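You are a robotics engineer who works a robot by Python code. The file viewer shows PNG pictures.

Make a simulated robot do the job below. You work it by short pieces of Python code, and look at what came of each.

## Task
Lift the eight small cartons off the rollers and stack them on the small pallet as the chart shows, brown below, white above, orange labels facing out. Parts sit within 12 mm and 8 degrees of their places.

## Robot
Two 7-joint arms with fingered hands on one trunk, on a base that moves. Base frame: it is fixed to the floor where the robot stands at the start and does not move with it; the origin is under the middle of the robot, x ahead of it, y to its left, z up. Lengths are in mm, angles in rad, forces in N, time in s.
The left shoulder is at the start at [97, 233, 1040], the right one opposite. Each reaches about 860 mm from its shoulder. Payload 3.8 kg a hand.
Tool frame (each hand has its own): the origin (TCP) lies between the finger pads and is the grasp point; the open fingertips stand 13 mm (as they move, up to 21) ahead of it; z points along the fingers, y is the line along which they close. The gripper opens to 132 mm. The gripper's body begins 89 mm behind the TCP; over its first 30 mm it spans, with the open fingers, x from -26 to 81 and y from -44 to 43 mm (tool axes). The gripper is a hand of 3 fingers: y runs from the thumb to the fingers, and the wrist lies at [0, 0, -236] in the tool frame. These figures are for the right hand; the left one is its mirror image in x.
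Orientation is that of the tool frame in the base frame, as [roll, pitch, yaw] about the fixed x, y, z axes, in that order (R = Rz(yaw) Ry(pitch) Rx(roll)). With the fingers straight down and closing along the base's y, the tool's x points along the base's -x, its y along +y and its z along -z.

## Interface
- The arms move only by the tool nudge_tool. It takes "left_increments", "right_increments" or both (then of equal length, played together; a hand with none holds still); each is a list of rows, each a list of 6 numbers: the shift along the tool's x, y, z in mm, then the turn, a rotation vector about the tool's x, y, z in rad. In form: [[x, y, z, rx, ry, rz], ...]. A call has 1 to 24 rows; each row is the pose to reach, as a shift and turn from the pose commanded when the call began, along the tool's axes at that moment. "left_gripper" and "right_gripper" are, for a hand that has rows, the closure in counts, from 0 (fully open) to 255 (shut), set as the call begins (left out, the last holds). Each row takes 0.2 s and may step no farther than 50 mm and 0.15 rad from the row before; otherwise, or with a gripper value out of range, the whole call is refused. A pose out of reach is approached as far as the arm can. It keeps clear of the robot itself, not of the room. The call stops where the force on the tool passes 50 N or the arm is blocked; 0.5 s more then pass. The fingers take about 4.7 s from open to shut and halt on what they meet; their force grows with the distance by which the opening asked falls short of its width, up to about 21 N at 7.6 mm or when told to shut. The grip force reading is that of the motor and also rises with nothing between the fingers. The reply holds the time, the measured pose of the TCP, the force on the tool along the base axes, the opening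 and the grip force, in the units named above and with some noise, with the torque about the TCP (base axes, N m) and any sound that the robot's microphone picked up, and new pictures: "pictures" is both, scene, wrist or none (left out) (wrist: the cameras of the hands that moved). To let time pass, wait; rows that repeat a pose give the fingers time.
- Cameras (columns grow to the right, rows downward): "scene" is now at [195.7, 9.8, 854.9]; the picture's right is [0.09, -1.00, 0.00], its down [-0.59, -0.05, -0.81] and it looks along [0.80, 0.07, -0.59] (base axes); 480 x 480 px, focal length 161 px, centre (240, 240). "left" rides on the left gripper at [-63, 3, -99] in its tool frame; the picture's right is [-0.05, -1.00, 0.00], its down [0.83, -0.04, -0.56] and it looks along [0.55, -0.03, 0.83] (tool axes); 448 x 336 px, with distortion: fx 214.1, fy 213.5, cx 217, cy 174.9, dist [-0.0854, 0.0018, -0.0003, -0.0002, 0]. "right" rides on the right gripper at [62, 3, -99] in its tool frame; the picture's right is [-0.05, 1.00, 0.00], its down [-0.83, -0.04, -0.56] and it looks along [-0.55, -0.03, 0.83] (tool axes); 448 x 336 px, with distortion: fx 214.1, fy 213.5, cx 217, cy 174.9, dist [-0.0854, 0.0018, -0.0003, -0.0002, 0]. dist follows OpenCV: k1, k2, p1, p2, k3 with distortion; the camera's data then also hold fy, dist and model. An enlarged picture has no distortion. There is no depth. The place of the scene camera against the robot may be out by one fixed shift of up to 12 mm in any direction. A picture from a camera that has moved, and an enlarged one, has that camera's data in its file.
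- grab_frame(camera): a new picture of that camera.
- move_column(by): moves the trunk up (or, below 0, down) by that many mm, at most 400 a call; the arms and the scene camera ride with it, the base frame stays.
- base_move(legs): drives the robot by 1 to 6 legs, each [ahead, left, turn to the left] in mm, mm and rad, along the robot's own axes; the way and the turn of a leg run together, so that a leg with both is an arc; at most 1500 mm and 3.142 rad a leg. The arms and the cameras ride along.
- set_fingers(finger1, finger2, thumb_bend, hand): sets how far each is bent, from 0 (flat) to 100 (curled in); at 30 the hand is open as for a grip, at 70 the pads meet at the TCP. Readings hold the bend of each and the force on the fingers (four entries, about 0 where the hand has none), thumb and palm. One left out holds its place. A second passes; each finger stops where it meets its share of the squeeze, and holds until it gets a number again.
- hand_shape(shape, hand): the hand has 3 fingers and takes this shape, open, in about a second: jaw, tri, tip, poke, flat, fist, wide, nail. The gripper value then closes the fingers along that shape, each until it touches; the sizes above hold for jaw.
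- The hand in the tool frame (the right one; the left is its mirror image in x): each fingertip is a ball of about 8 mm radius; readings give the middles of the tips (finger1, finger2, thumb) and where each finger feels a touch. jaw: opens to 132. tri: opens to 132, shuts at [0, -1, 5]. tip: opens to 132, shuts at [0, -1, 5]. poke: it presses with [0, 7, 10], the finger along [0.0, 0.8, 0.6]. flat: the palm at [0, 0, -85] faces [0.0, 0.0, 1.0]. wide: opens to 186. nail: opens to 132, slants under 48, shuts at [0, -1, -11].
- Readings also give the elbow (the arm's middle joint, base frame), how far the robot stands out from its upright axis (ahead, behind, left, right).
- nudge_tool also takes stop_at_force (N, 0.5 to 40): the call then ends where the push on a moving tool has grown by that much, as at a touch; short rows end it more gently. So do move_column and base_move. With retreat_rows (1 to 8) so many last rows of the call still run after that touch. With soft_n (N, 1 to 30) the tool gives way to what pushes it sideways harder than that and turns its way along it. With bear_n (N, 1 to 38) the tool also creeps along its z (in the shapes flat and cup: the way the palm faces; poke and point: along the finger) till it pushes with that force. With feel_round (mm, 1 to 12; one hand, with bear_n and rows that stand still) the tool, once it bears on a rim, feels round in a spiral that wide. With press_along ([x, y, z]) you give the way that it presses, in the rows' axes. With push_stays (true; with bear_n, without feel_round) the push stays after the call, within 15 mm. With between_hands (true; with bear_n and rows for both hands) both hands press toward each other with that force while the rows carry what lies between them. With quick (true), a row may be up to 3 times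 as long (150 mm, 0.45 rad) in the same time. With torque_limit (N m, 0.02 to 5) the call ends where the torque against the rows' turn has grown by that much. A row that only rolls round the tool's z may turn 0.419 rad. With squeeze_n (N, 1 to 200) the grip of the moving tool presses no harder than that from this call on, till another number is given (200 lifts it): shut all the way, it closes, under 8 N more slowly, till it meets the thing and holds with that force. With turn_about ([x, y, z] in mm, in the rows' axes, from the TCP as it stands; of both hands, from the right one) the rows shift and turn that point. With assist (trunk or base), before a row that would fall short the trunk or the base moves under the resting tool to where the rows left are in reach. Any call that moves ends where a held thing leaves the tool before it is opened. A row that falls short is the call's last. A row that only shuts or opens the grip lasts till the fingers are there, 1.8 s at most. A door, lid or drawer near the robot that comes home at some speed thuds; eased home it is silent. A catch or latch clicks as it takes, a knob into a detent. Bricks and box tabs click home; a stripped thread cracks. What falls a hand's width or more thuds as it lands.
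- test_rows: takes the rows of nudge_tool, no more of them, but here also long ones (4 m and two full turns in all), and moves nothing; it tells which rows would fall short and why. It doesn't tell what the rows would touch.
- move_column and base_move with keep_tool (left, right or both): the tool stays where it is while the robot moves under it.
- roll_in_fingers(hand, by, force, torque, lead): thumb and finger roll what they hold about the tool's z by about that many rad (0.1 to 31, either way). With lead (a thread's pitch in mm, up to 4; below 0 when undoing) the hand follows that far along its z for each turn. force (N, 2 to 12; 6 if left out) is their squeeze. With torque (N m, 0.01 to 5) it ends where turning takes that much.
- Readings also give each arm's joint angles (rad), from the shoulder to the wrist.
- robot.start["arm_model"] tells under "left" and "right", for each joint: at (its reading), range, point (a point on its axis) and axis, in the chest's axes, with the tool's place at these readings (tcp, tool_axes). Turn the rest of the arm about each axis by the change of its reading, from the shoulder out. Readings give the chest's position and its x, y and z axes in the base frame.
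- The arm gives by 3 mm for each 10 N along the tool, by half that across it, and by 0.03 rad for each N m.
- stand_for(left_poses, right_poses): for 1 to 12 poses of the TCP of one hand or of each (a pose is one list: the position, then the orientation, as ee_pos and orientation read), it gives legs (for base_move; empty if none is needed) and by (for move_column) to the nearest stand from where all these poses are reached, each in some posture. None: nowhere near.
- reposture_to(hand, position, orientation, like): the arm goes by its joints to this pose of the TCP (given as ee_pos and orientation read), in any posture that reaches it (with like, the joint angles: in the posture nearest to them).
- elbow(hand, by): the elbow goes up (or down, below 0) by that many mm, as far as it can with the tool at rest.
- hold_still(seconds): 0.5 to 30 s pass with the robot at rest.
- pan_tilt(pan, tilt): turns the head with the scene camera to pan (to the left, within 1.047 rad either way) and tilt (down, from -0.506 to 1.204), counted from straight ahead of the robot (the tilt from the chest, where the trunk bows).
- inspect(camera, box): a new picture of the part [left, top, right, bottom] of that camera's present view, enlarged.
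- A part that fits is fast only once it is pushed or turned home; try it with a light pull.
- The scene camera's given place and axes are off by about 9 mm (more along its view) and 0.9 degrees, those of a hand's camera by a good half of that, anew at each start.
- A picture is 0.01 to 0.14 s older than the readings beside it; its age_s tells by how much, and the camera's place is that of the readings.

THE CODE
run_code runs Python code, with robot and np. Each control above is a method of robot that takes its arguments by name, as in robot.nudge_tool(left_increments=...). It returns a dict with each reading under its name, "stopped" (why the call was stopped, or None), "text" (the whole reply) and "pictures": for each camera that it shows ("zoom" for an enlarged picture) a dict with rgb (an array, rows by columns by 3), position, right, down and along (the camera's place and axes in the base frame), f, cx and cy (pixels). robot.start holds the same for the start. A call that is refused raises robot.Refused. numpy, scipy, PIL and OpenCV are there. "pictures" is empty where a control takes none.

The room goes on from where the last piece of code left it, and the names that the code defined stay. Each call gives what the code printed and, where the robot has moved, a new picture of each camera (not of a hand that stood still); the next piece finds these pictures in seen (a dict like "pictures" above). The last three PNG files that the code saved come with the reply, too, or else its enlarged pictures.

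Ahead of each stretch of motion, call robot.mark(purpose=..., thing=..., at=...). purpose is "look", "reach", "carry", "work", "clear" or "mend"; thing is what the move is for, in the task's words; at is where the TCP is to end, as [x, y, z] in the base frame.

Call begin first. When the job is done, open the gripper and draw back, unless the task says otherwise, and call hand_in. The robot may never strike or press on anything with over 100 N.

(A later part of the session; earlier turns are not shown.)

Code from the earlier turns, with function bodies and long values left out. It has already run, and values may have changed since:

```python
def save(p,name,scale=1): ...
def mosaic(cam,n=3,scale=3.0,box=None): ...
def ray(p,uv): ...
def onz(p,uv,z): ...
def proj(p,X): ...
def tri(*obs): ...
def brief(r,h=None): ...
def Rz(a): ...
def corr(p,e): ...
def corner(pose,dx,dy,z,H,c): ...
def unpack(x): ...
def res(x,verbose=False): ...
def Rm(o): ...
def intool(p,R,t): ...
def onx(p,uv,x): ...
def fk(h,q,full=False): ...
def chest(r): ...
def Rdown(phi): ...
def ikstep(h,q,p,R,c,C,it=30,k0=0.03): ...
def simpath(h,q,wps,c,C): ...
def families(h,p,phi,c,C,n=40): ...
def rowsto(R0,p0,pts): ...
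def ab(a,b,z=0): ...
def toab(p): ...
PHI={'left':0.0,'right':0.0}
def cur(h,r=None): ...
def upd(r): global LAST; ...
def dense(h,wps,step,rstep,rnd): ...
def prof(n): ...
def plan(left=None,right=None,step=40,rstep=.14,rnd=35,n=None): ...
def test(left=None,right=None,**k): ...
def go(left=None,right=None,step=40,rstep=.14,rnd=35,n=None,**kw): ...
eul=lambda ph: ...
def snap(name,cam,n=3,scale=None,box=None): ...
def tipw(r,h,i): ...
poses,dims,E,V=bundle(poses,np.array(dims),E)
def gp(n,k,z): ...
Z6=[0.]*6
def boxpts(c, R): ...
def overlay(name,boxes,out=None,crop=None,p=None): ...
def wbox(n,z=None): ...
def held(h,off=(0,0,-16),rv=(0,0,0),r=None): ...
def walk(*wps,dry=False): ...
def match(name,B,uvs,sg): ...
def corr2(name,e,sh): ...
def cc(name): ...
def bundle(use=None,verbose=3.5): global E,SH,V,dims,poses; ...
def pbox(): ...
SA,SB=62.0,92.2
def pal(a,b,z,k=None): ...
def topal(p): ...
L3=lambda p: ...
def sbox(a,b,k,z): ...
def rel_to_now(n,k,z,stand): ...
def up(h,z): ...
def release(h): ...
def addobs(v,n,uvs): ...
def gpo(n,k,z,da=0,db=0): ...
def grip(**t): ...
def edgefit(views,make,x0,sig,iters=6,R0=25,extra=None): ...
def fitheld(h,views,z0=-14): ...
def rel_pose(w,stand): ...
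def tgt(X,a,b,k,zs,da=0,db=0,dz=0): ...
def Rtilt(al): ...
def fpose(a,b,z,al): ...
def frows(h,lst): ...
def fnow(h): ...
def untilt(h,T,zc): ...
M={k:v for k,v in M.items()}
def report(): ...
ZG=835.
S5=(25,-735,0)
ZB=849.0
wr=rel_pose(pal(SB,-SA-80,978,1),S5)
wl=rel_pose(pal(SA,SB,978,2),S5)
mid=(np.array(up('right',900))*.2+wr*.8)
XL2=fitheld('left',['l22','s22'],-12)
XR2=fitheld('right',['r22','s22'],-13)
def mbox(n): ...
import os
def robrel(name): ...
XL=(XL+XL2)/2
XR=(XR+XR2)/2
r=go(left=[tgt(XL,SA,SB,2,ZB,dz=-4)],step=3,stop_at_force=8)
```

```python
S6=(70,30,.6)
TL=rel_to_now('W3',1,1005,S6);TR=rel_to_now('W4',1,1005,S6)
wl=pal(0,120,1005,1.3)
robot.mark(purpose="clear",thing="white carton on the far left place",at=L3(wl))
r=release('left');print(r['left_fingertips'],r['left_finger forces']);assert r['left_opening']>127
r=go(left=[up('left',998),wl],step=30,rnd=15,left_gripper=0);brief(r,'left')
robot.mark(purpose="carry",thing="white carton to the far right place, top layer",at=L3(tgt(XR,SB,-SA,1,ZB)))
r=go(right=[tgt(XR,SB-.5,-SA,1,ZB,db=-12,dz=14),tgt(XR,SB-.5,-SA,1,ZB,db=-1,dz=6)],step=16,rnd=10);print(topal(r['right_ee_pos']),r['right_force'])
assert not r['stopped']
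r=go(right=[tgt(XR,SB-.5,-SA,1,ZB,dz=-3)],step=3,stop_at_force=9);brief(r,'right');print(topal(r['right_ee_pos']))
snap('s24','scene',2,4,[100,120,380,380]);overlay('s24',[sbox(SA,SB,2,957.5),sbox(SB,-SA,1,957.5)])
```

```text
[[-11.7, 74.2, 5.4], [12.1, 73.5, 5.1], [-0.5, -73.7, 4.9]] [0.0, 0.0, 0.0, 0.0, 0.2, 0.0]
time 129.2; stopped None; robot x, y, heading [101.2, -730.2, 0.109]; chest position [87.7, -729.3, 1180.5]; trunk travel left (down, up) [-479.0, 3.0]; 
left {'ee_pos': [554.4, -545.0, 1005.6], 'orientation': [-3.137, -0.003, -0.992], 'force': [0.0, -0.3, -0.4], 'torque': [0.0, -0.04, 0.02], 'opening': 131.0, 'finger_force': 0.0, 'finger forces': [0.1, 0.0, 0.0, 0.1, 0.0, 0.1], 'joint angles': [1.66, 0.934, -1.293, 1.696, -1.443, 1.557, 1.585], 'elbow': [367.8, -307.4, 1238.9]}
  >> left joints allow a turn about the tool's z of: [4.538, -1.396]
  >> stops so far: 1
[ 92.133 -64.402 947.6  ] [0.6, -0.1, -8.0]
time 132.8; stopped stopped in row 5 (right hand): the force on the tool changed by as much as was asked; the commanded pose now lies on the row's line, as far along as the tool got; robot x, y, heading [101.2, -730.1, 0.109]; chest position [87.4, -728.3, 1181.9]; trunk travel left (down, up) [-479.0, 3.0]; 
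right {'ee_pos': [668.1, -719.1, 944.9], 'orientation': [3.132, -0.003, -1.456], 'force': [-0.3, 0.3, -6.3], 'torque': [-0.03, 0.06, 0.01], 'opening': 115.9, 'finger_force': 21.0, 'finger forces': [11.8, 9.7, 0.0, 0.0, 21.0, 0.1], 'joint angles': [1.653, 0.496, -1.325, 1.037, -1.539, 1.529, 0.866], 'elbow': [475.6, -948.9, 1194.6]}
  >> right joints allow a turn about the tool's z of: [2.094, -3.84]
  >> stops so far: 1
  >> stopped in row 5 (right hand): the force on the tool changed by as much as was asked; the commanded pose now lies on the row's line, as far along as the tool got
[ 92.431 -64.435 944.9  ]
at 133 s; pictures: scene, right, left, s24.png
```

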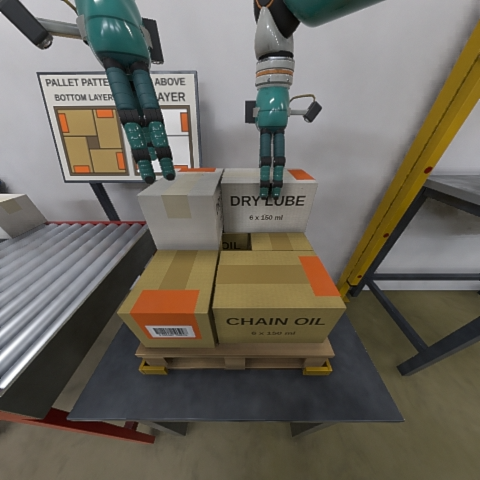

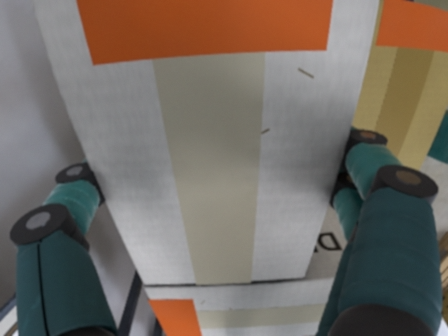

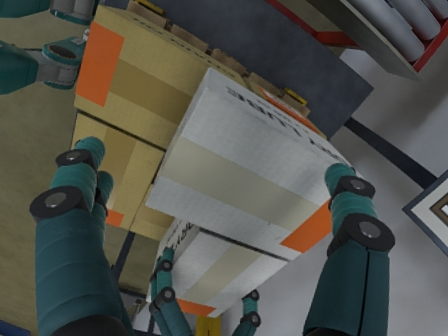

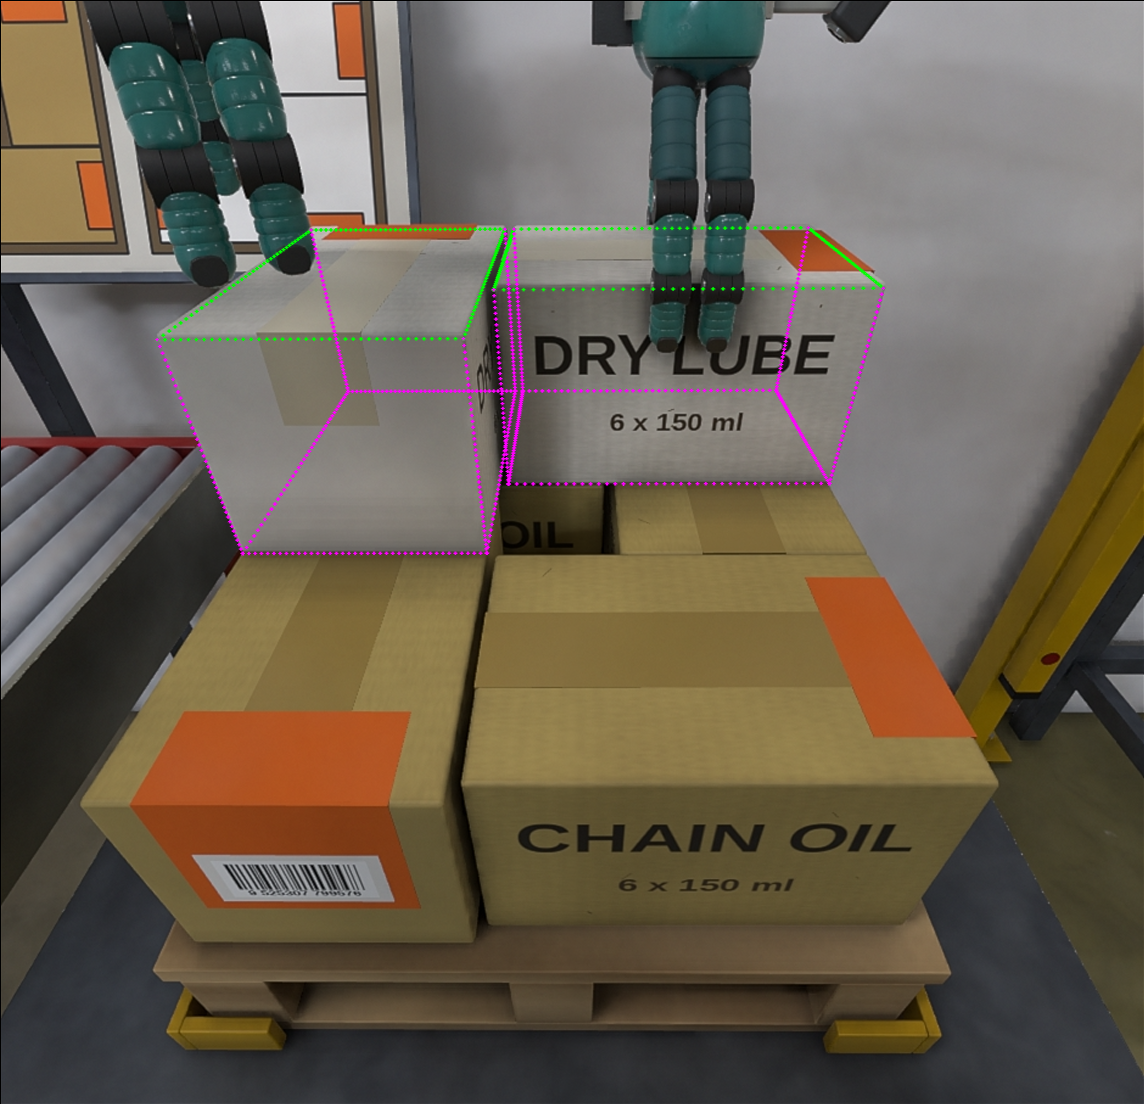

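```python
robot.mark(purpose="clear",thing="white carton on the far right place",at=L3(TR))
r=release('right');print(r['right_fingertips'],r['right_finger forces']);assert r['right_opening']>127
snap('l25','left')
r=go(left=[TL],right=[up('right',998),TR],step=32,rnd=15,right_gripper=0);brief(r)
assert not r['stopped']
robot.mark(purpose="reach",thing="the last two white cartons",at=[700,194,835])
walk((-62,-350,0),S6,dry=True);walk((-62,-300,0),S6,dry=True);walk((-70,-280,0),S6,dry=True)
overlay('l25',[sbox(SA,SB,2,959)[:4],sbox(SB,-SA,1,959)[:4]])
```

```text
[[12.9, 74.5, 6.1], [-12.0, 74.8, 6.2], [0.1, -75.2, 3.6]] [0.8, 0.6, 0.0, 0.0, 0.1, 0.0]
time 138.4; stopped None; robot x, y, heading [101.2, -730.2, 0.109]; chest position [87.5, -728.6, 1181.3]; trunk travel left (down, up) [-479.0, 3.0]; 
left {'ee_pos': [466.4, -714.1, 1004.4], 'orientation': [3.141, 0.002, -2.079], 'force': [0.2, 0.2, -1.0], 'torque': [0.03, 0.03, 0.02], 'opening': 131.0, 'finger_force': 0.0, 'finger forces': [0.0, 0.0, 0.0, 0.0, 0.0, 0.0], 'joint angles': [1.745, 0.571, -1.255, 1.819, -1.454, 1.581, 0.997], 'elbow': [416.1, -418.7, 1235.2]}
right {'ee_pos': [712.3, -957.9, 1005.0], 'orientation': [-3.138, -0.001, -2.074], 'force': [-0.3, -0.1, 0.0], 'torque': [0.03, -0.04, -0.01], 'opening': 131.8, 'finger_force': 0.0, 'finger forces': [0.0, 0.1, 0.0, 0.0, 0.1, 0.1], 'joint angles': [1.6, 0.976, -1.278, 1.107, -1.48, 1.607, 1.084], 'elbow': [445.2, -1097.4, 1229.0]}
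  >> left joints allow a turn about the tool's z of: [4.014, -3.142]
  >> right joints allow a turn about the tool's z of: [1.92, -4.014]
  >> stops so far: 1
leg [-83. 387.] 0.0 min leg dist 309
leg [242. 329.] 0.6 min leg dist 281
leg [-83. 437.] 0.0 min leg dist 304
leg [227. 280.] 0.6 min leg dist 299
leg [-91. 457.] 0.0 min leg dist 306
leg [229. 259.] 0.6 min leg dist 311
at 138 s; pictures: scene, right, left, l25.png
```

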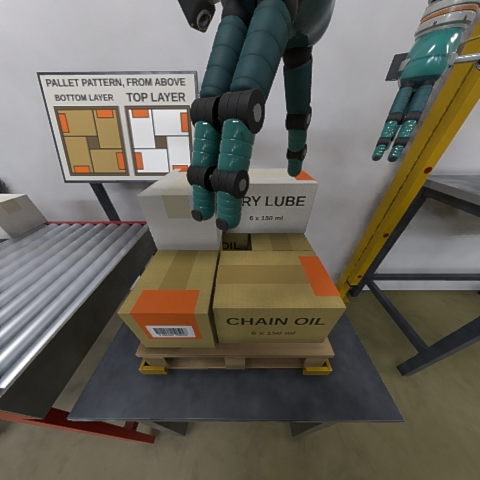

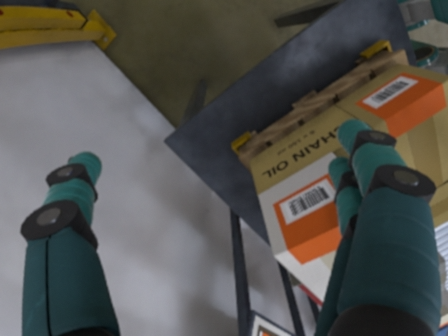

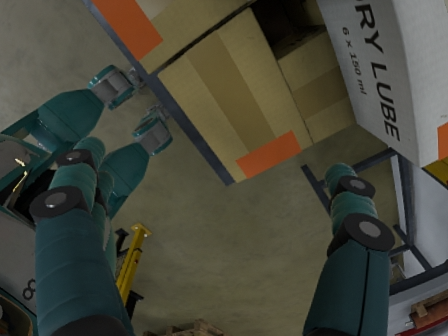

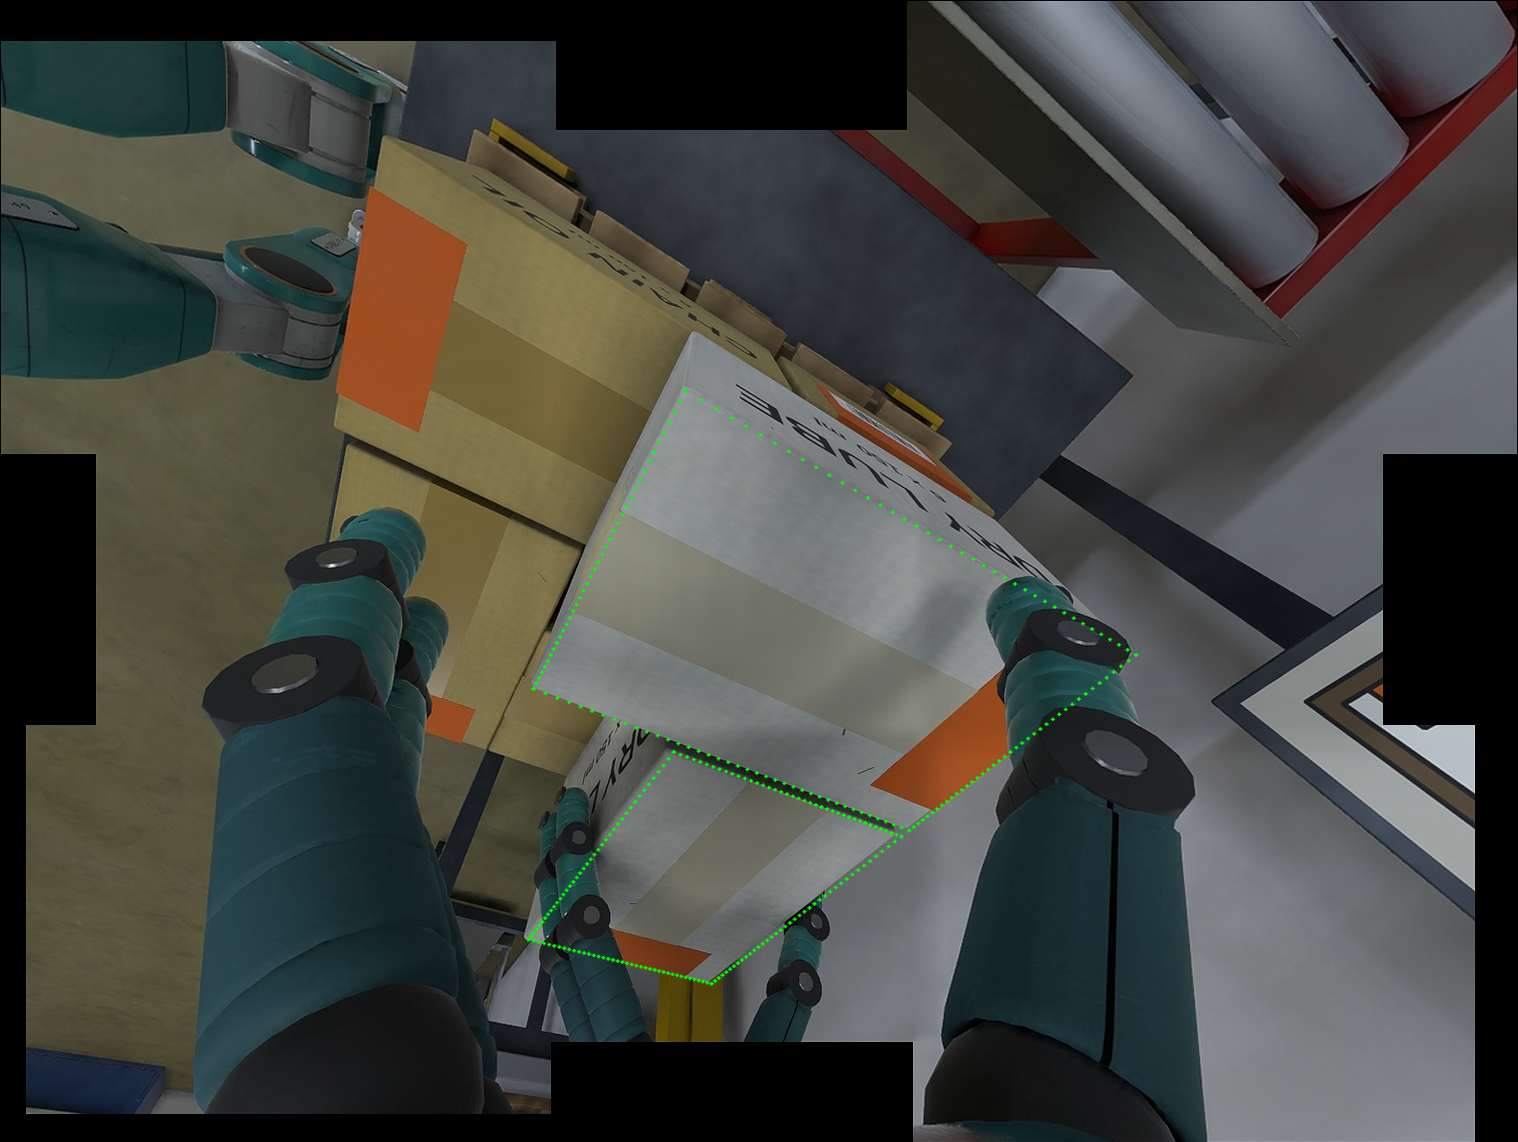

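```python
r=walk((-70,-280,0),S6);brief(r)
assert not r['stopped']
r=go(left=[gpo('W3',1,900)],right=[gpo('W4',1,900)],step=30);brief(r)
snap('r26','right');snap('l26','left');overlay('r26',[wbox('W4')[:4]]);overlay('l26',[wbox('W3')[:4]])
_=test(left=[gpo('W3',1,ZG)],right=[gpo('W4',1,ZG)])
for h in PHI: print(r[h+'_fingertips'])
```

```text
leg [-91. 457.] 0.0 min leg dist 306
leg [229. 259.] 0.6 min leg dist 311
landed ab [69.452 32.538] 0.595
time 145.5; stopped None; robot x, y, heading [65.5, 39.9, 0.704]; chest position [55.1, 28.6, 1182.2]; trunk travel left (down, up) [-479.0, 3.0]; 
left {'ee_pos': [360.5, 254.9, 1004.3], 'orientation': [3.14, 0.0, -1.48], 'force': [-0.3, -0.3, 0.6], 'torque': [0.04, -0.02, -0.03], 'opening': 131.0, 'finger_force': 0.2, 'finger forces': [0.0, 0.1, 0.1, 0.0, 0.0, 0.1], 'joint angles': [1.745, 0.571, -1.255, 1.819, -1.456, 1.581, 0.998], 'elbow': [151.5, 474.0, 1230.6]}
right {'ee_pos': [701.9, 191.0, 1005.9], 'orientation': [-3.138, -0.001, -1.476], 'force': [0.1, -0.9, -0.1], 'torque': [0.02, -0.01, 0.01], 'opening': 131.8, 'finger_force': 0.1, 'finger forces': [0.1, 0.0, 0.1, 0.1, 0.0, 0.0], 'joint angles': [1.602, 0.974, -1.278, 1.103, -1.482, 1.609, 1.08], 'elbow': [560.1, -70.5, 1228.5]}
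  >> stops so far: 1
time 147.3; stopped None; robot x, y, heading [65.5, 40.3, 0.704]; chest position [56.1, 29.5, 1182.0]; trunk travel left (down, up) [-479.0, 3.0]; 
left {'ee_pos': [355.0, 258.5, 900.0], 'orientation': [3.14, 0.0, -1.479], 'force': [-0.5, -0.5, 0.0], 'torque': [-0.01, 0.0, 0.0], 'opening': 131.0, 'finger_force': 0.2, 'finger forces': [0.0, 0.1, 0.1, 0.1, 0.1, 0.0], 'joint angles': [1.587, 0.527, -1.391, 1.829, -1.655, 1.45, 1.011], 'elbow': [153.2, 474.2, 1175.8]}
right {'ee_pos': [699.7, 195.3, 898.8], 'orientation': [-3.138, -0.003, -1.474], 'force': [0.5, -0.2, -0.1], 'torque': [-0.03, 0.0, -0.02], 'opening': 131.8, 'finger_force': 0.0, 'finger forces': [0.0, 0.0, 0.0, 0.0, 0.0, 0.0], 'joint angles': [1.445, 0.911, -1.312, 1.093, -1.545, 1.431, 1.086], 'elbow': [560.5, -67.4, 1177.5]}
  >> left joints allow a turn about the tool's z of: [4.014, -1.92]
  >> right joints allow a turn about the tool's z of: [1.92, -4.014]
  >> stops so far: 1
rows [4, 4]
['every row is in reach']
[[-11.7, 74.2, 5.4], [12.1, 73.5, 5.1], [-0.5, -73.7, 4.9]]
[[12.2, 74.4, 5.7], [-12.0, 74.8, 6.2], [0.1, -75.2, 3.6]]
at 147 s; pictures: scene, right, left, r26.png, l26.png
```

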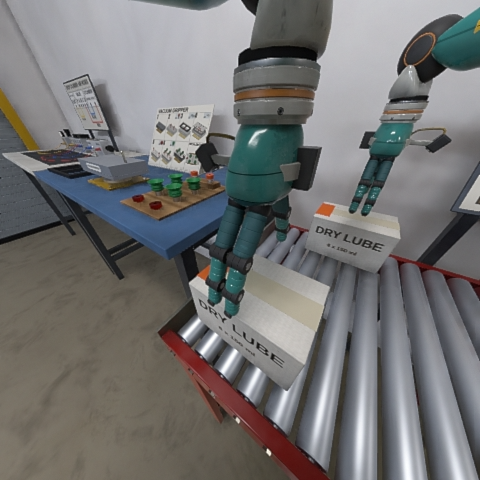

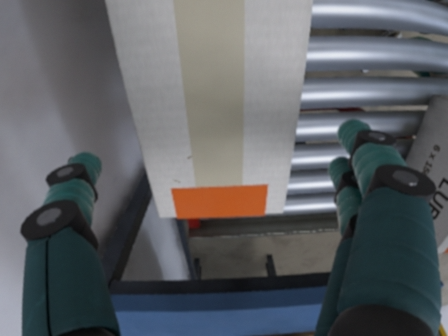

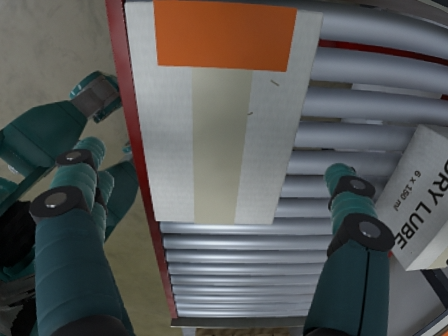

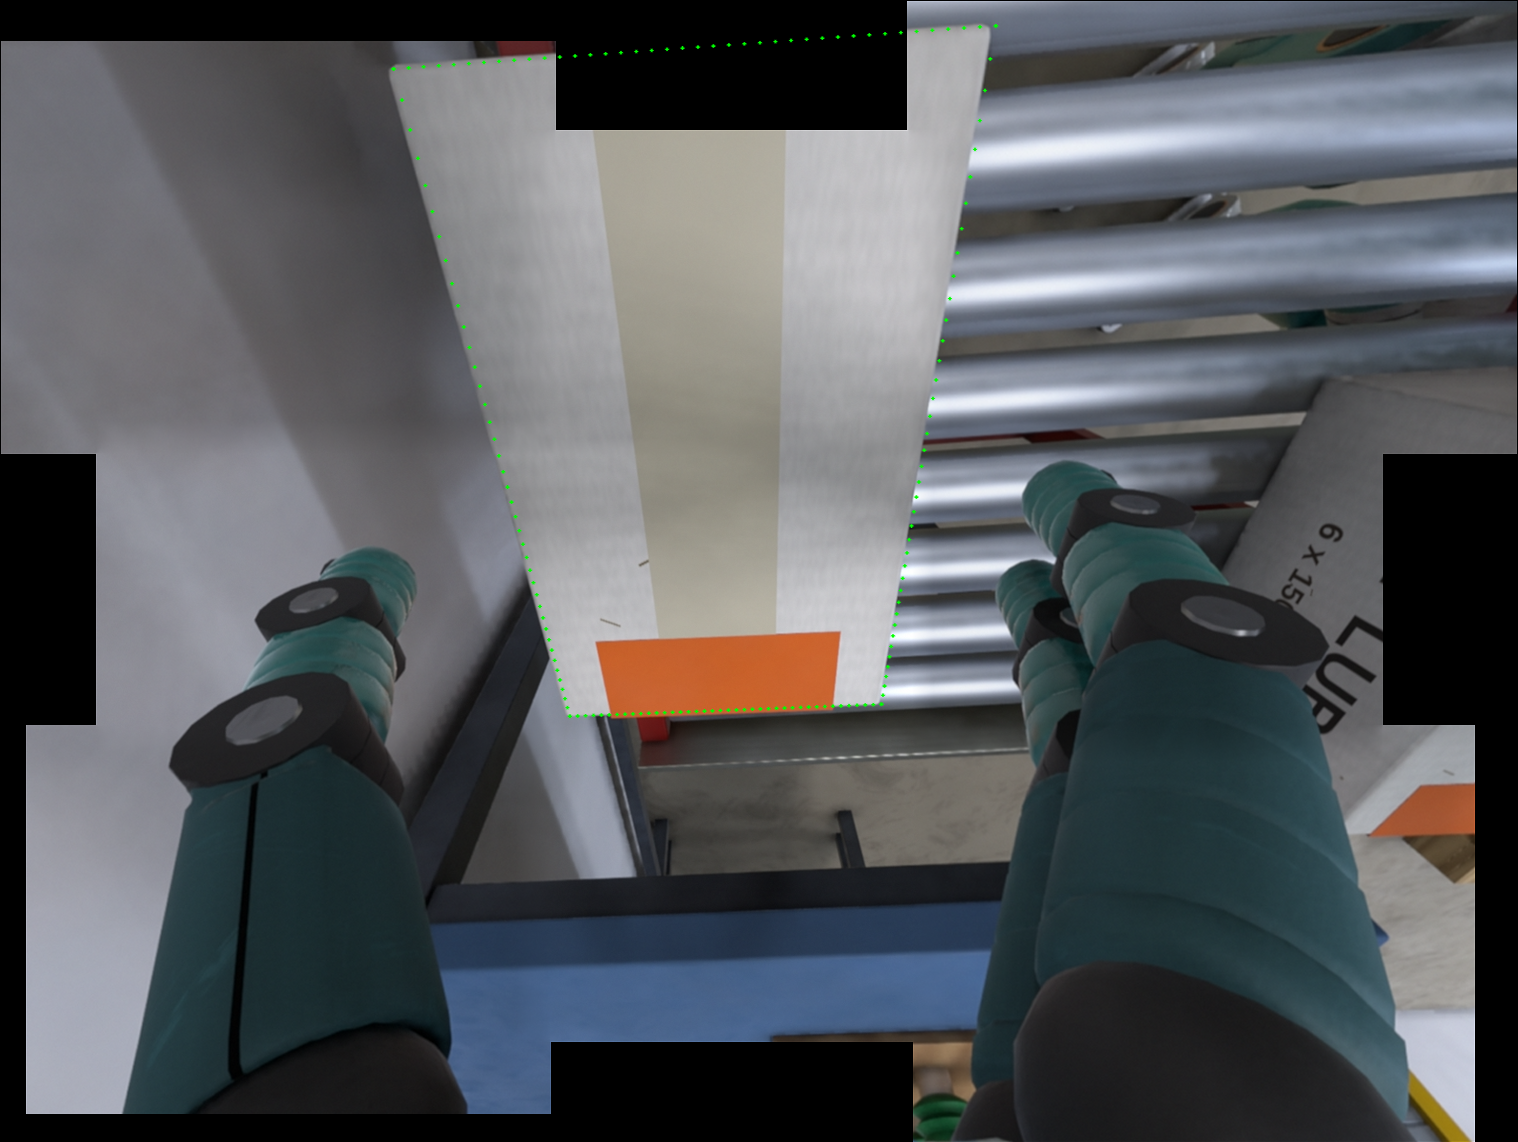

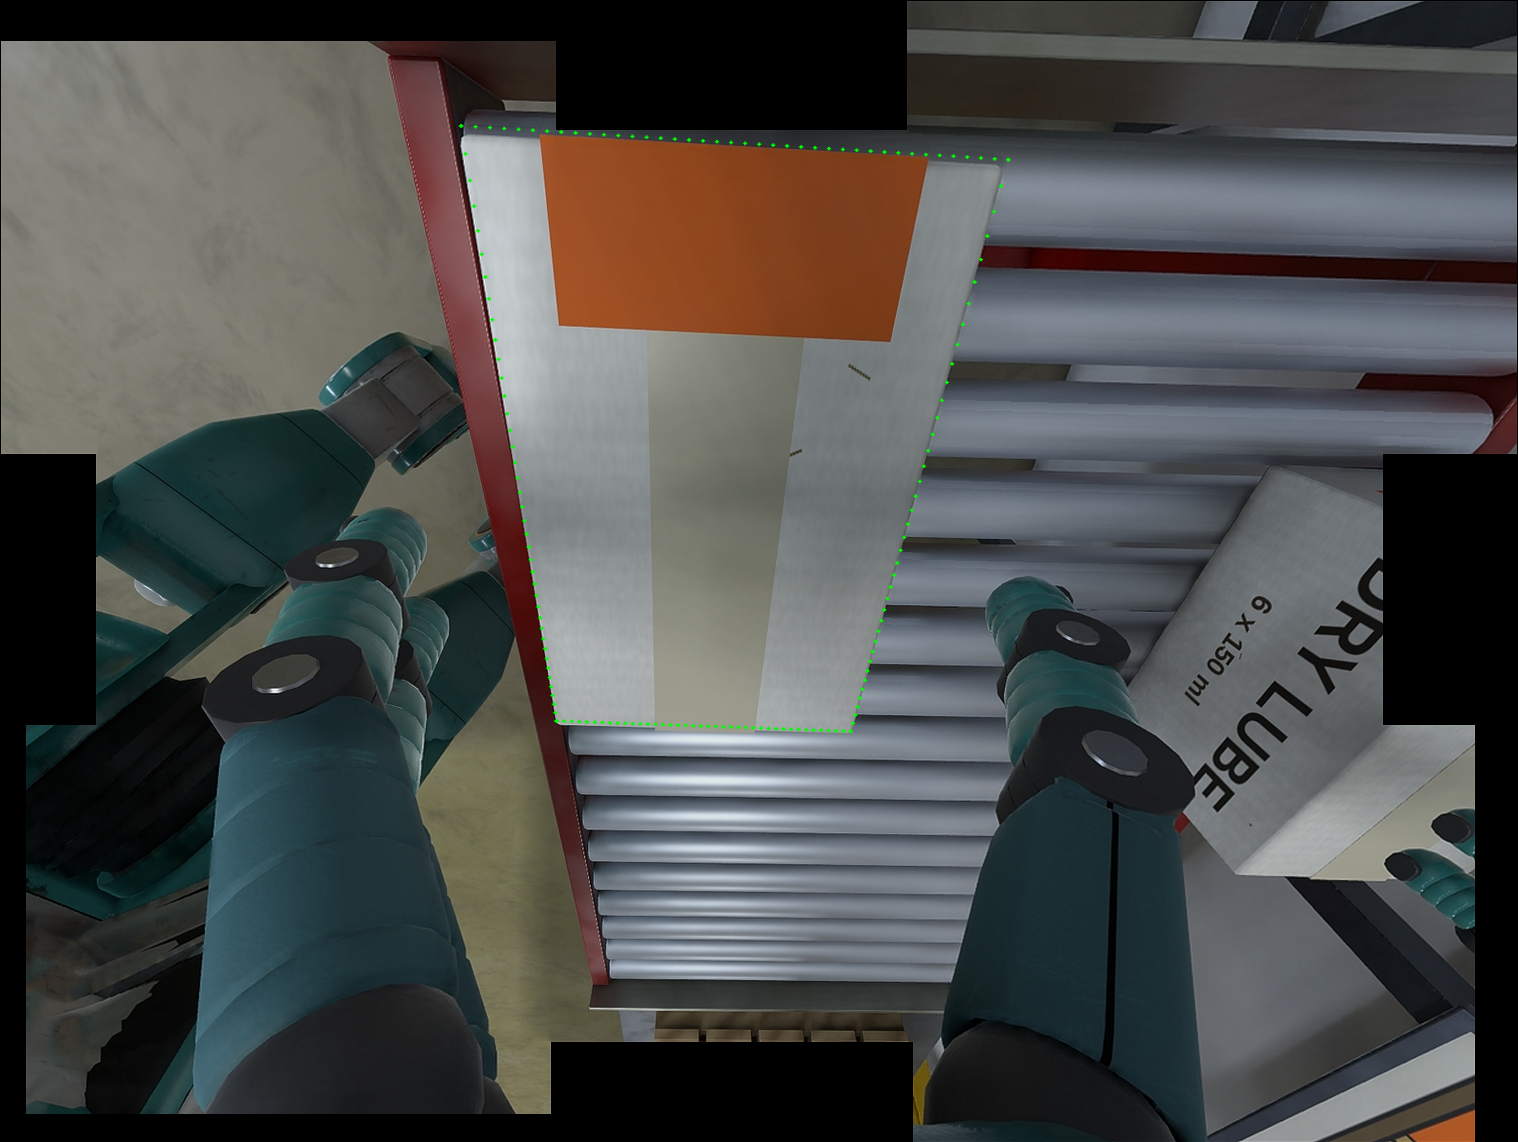

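```python
r=go(left=[gpo('W3',1,875,-.3,-1),gpo('W3',1,ZG,-.3,-1)],right=[gpo('W4',1,875,.5),gpo('W4',1,ZG,.5)],step=16,rnd=10);brief(r)
assert not r['stopped'] and max(abs(r['left_force'][2]),abs(r['right_force'][2]))<4
r=upd(robot.nudge_tool(left_increments=[Z6],right_increments=[Z6],left_gripper=255,right_gripper=255))
for h in PHI: print(r.get(h+'_touch'),r[h+'_fingertips'],r[h+'_finger forces'])
assert min(r['left_finger forces'][4],r['right_finger forces'][4])>15
S7=(-65,-640,0);ZB=850.5
robot.mark(purpose="carry",thing="the last two white cartons to the near places, top layer",at=L3(pal(-SA,-SB,945)))
wr=rel_pose(pal(-SA-15,-SB,1088,2),S7);wl=rel_pose(pal(-SB-34,SA+62,985,1),S7)
print(toab(wl[:3]),toab(wr[:3]))
r=go(left=[up('left',972),wl],right=[up('right',900),wr],step=26,rstep=.12,rnd=15);brief(r)
for h in PHI: print(r.get(h+'_touch'),r[h+'_fingertips'])
walk((-70,-280,0),S7,dry=True)
```

```text
time 149.5; stopped None; robot x, y, heading [65.5, 40.3, 0.704]; chest position [56.1, 29.6, 1182.0]; trunk travel left (down, up) [-479.0, 3.0]; 
left {'ee_pos': [355.7, 255.9, 834.8], 'orientation': [3.14, 0.0, -1.479], 'force': [0.0, -0.3, 0.5], 'torque': [0.02, 0.0, -0.01], 'opening': 131.0, 'finger_force': 0.1, 'finger forces': [0.0, 0.1, 0.0, 0.0, 0.0, 0.1], 'joint angles': [1.491, 0.471, -1.475, 1.763, -1.773, 1.37, 1.0], 'elbow': [153.3, 466.4, 1136.9]}
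right {'ee_pos': [699.4, 192.3, 835.1], 'orientation': [3.141, 0.006, -1.484], 'force': [0.0, 0.1, 1.0], 'torque': [0.02, -0.01, 0.01], 'opening': 131.8, 'finger_force': 0.0, 'finger forces': [0.0, 0.0, 0.1, 0.0, 0.2, 0.1], 'joint angles': [1.354, 0.852, -1.33, 1.026, -1.576, 1.325, 1.063], 'elbow': [557.2, -61.4, 1141.6]}
  >> left joints allow a turn about the tool's z of: [4.014, -2.269]
  >> right joints allow a turn about the tool's z of: [1.92, -4.014]
  >> stops so far: 1
[[-11.6, 59.9, 4.8], [10.7, 60.4, 5.7], [-1.1, -59.0, -16.0]] [[-11.8, 65.5, 6.1], [12.2, 64.9, 5.1], [0.3, -64.6, 4.5]] [10.3, 10.0, 0.1, 0.0, 21.0, 0.0]
[[10.8, 59.3, 4.6], [-11.0, 60.3, 5.4], [-0.2, -58.6, -15.5]] [[12.1, 65.1, 5.1], [-12.9, 64.7, 4.3], [0.0, -65.2, 5.0]] [10.1, 9.2, 0.0, 0.0, 21.3, 0.1]
[404.491 308.648 985.   ] [ 566.721  157.503 1088.   ]
time 157.3; stopped None; robot x, y, heading [65.5, 40.3, 0.704]; chest position [55.9, 30.8, 1180.1]; trunk travel left (down, up) [-479.0, 3.0]; 
left {'ee_pos': [367.3, 348.8, 986.9], 'orientation': [-3.133, 0.0, -0.87], 'force': [-0.7, 0.1, -7.4], 'torque': [0.0, -0.01, 0.01], 'opening': 115.8, 'finger_force': 21.0, 'finger forces': [10.4, 10.8, 0.1, 0.0, 20.8, 0.0], 'joint angles': [1.674, 0.726, -1.281, 1.747, -1.496, 1.555, 1.365], 'elbow': [113.3, 506.0, 1223.8]}
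right {'ee_pos': [546.5, 218.9, 1087.7], 'orientation': [3.137, 0.009, 0.701], 'force': [0.4, -0.2, -7.7], 'torque': [-0.03, 0.02, -0.04], 'opening': 115.3, 'finger_force': 21.6, 'finger forces': [11.7, 11.1, 0.0, 0.1, 22.3, 0.0], 'joint angles': [1.712, 1.002, -1.14, 1.597, -1.372, 1.77, -0.571], 'elbow': [555.6, -73.2, 1262.6]}
  >> left joints allow a turn about the tool's z of: [4.363, -1.571]
  >> right joints allow a turn about the tool's z of: [3.665, -2.443]
  >> stops so far: 1
[[-12.1, 59.9, 5.0], [11.7, 60.2, 4.7], [0.0, -57.6, -14.0]] [[-12.0, 64.5, 6.0], [11.8, 64.9, 6.4], [0.3, -64.6, 4.5]]
[[10.8, 59.0, 5.3], [-12.3, 59.3, 5.6], [-0.2, -58.7, -15.2]] [[12.2, 65.7, 6.4], [-12.9, 64.4, 5.9], [0.0, -65.2, 5.0]]
leg [-228. -262.] -0.595 min leg dist 312
leg [   5. -360.] 0.0 min leg dist 334
at 157 s; pictures: scene, right, left
```

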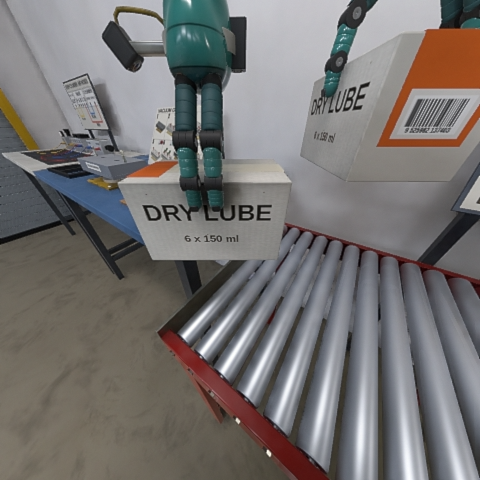

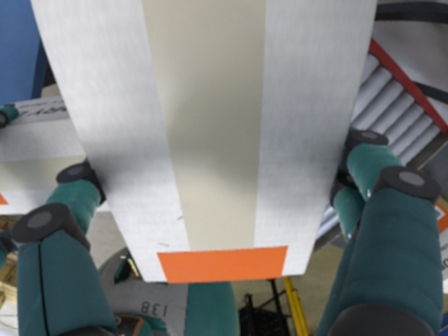

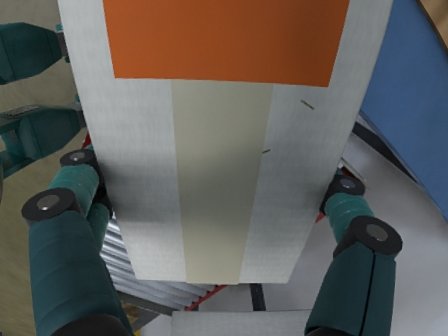

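```python
r=walk((-70,-280,0),S7);brief(r)
snap('r27','right');snap('l27','left');snap('s27','scene')
XL=fitheld('left',['l27','s27'],-14);XR=fitheld('right',['r27','s27'],-14)
overlay('s27',[held('left',XL[:3],XL[3:]),held('right',XR[:3],XR[3:]),pbox(),mbox('bNL'),mbox('bNR'),sbox(SB,-SA,1,959)],crop=(200,0,1400,1100))
overlay('r27',[held('right',XR[:3],XR[3:])[:4],sbox(SB,-SA,1,959)[:4],sbox(SA,SB,2,959)[:4]]);overlay('l27',[held('left',XL[:3],XL[3:])[:4],sbox(SB,-SA,1,959)[:4],sbox(SA,SB,2,959)[:4]])
```

```text
leg [-228. -262.] -0.595 min leg dist 312
leg [   5. -360.] 0.0 min leg dist 334
landed ab [ -67.721 -637.215] -0.0020000000000000018
time 163.6; stopped None; robot x, y, heading [2.0, -640.8, 0.107]; chest position [-11.5, -639.6, 1180.6]; trunk travel left (down, up) [-478.0, 3.0]; 
left {'ee_pos': [425.5, -550.4, 985.9], 'orientation': [-3.137, -0.002, -1.468], 'force': [-0.7, -0.1, -8.1], 'torque': [0.02, -0.02, 0.03], 'opening': 115.7, 'finger_force': 21.3, 'finger forces': [10.6, 10.4, 0.0, 0.1, 20.5, 0.1], 'joint angles': [1.672, 0.726, -1.281, 1.745, -1.494, 1.555, 1.361], 'elbow': [303.8, -277.2, 1221.3]}
right {'ee_pos': [500.7, -758.7, 1086.9], 'orientation': [3.136, 0.006, 0.103], 'force': [0.0, 0.3, -8.3], 'torque': [-0.01, 0.01, 0.0], 'opening': 115.3, 'finger_force': 21.5, 'finger forces': [11.6, 11.0, 0.1, 0.1, 22.3, 0.1], 'joint angles': [1.71, 1.002, -1.14, 1.597, -1.374, 1.768, -0.571], 'elbow': [343.9, -1006.6, 1262.7]}
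  >> stops so far: 1
left [ -0.521  -1.01  -13.724   0.014   0.009  -0.013] 193 0.55
right [ -2.277   1.217 -13.881   0.014  -0.002  -0.007] 171 0.48
at 164 s; pictures: scene, right, left, s27.png, r27.png, l27.png
```

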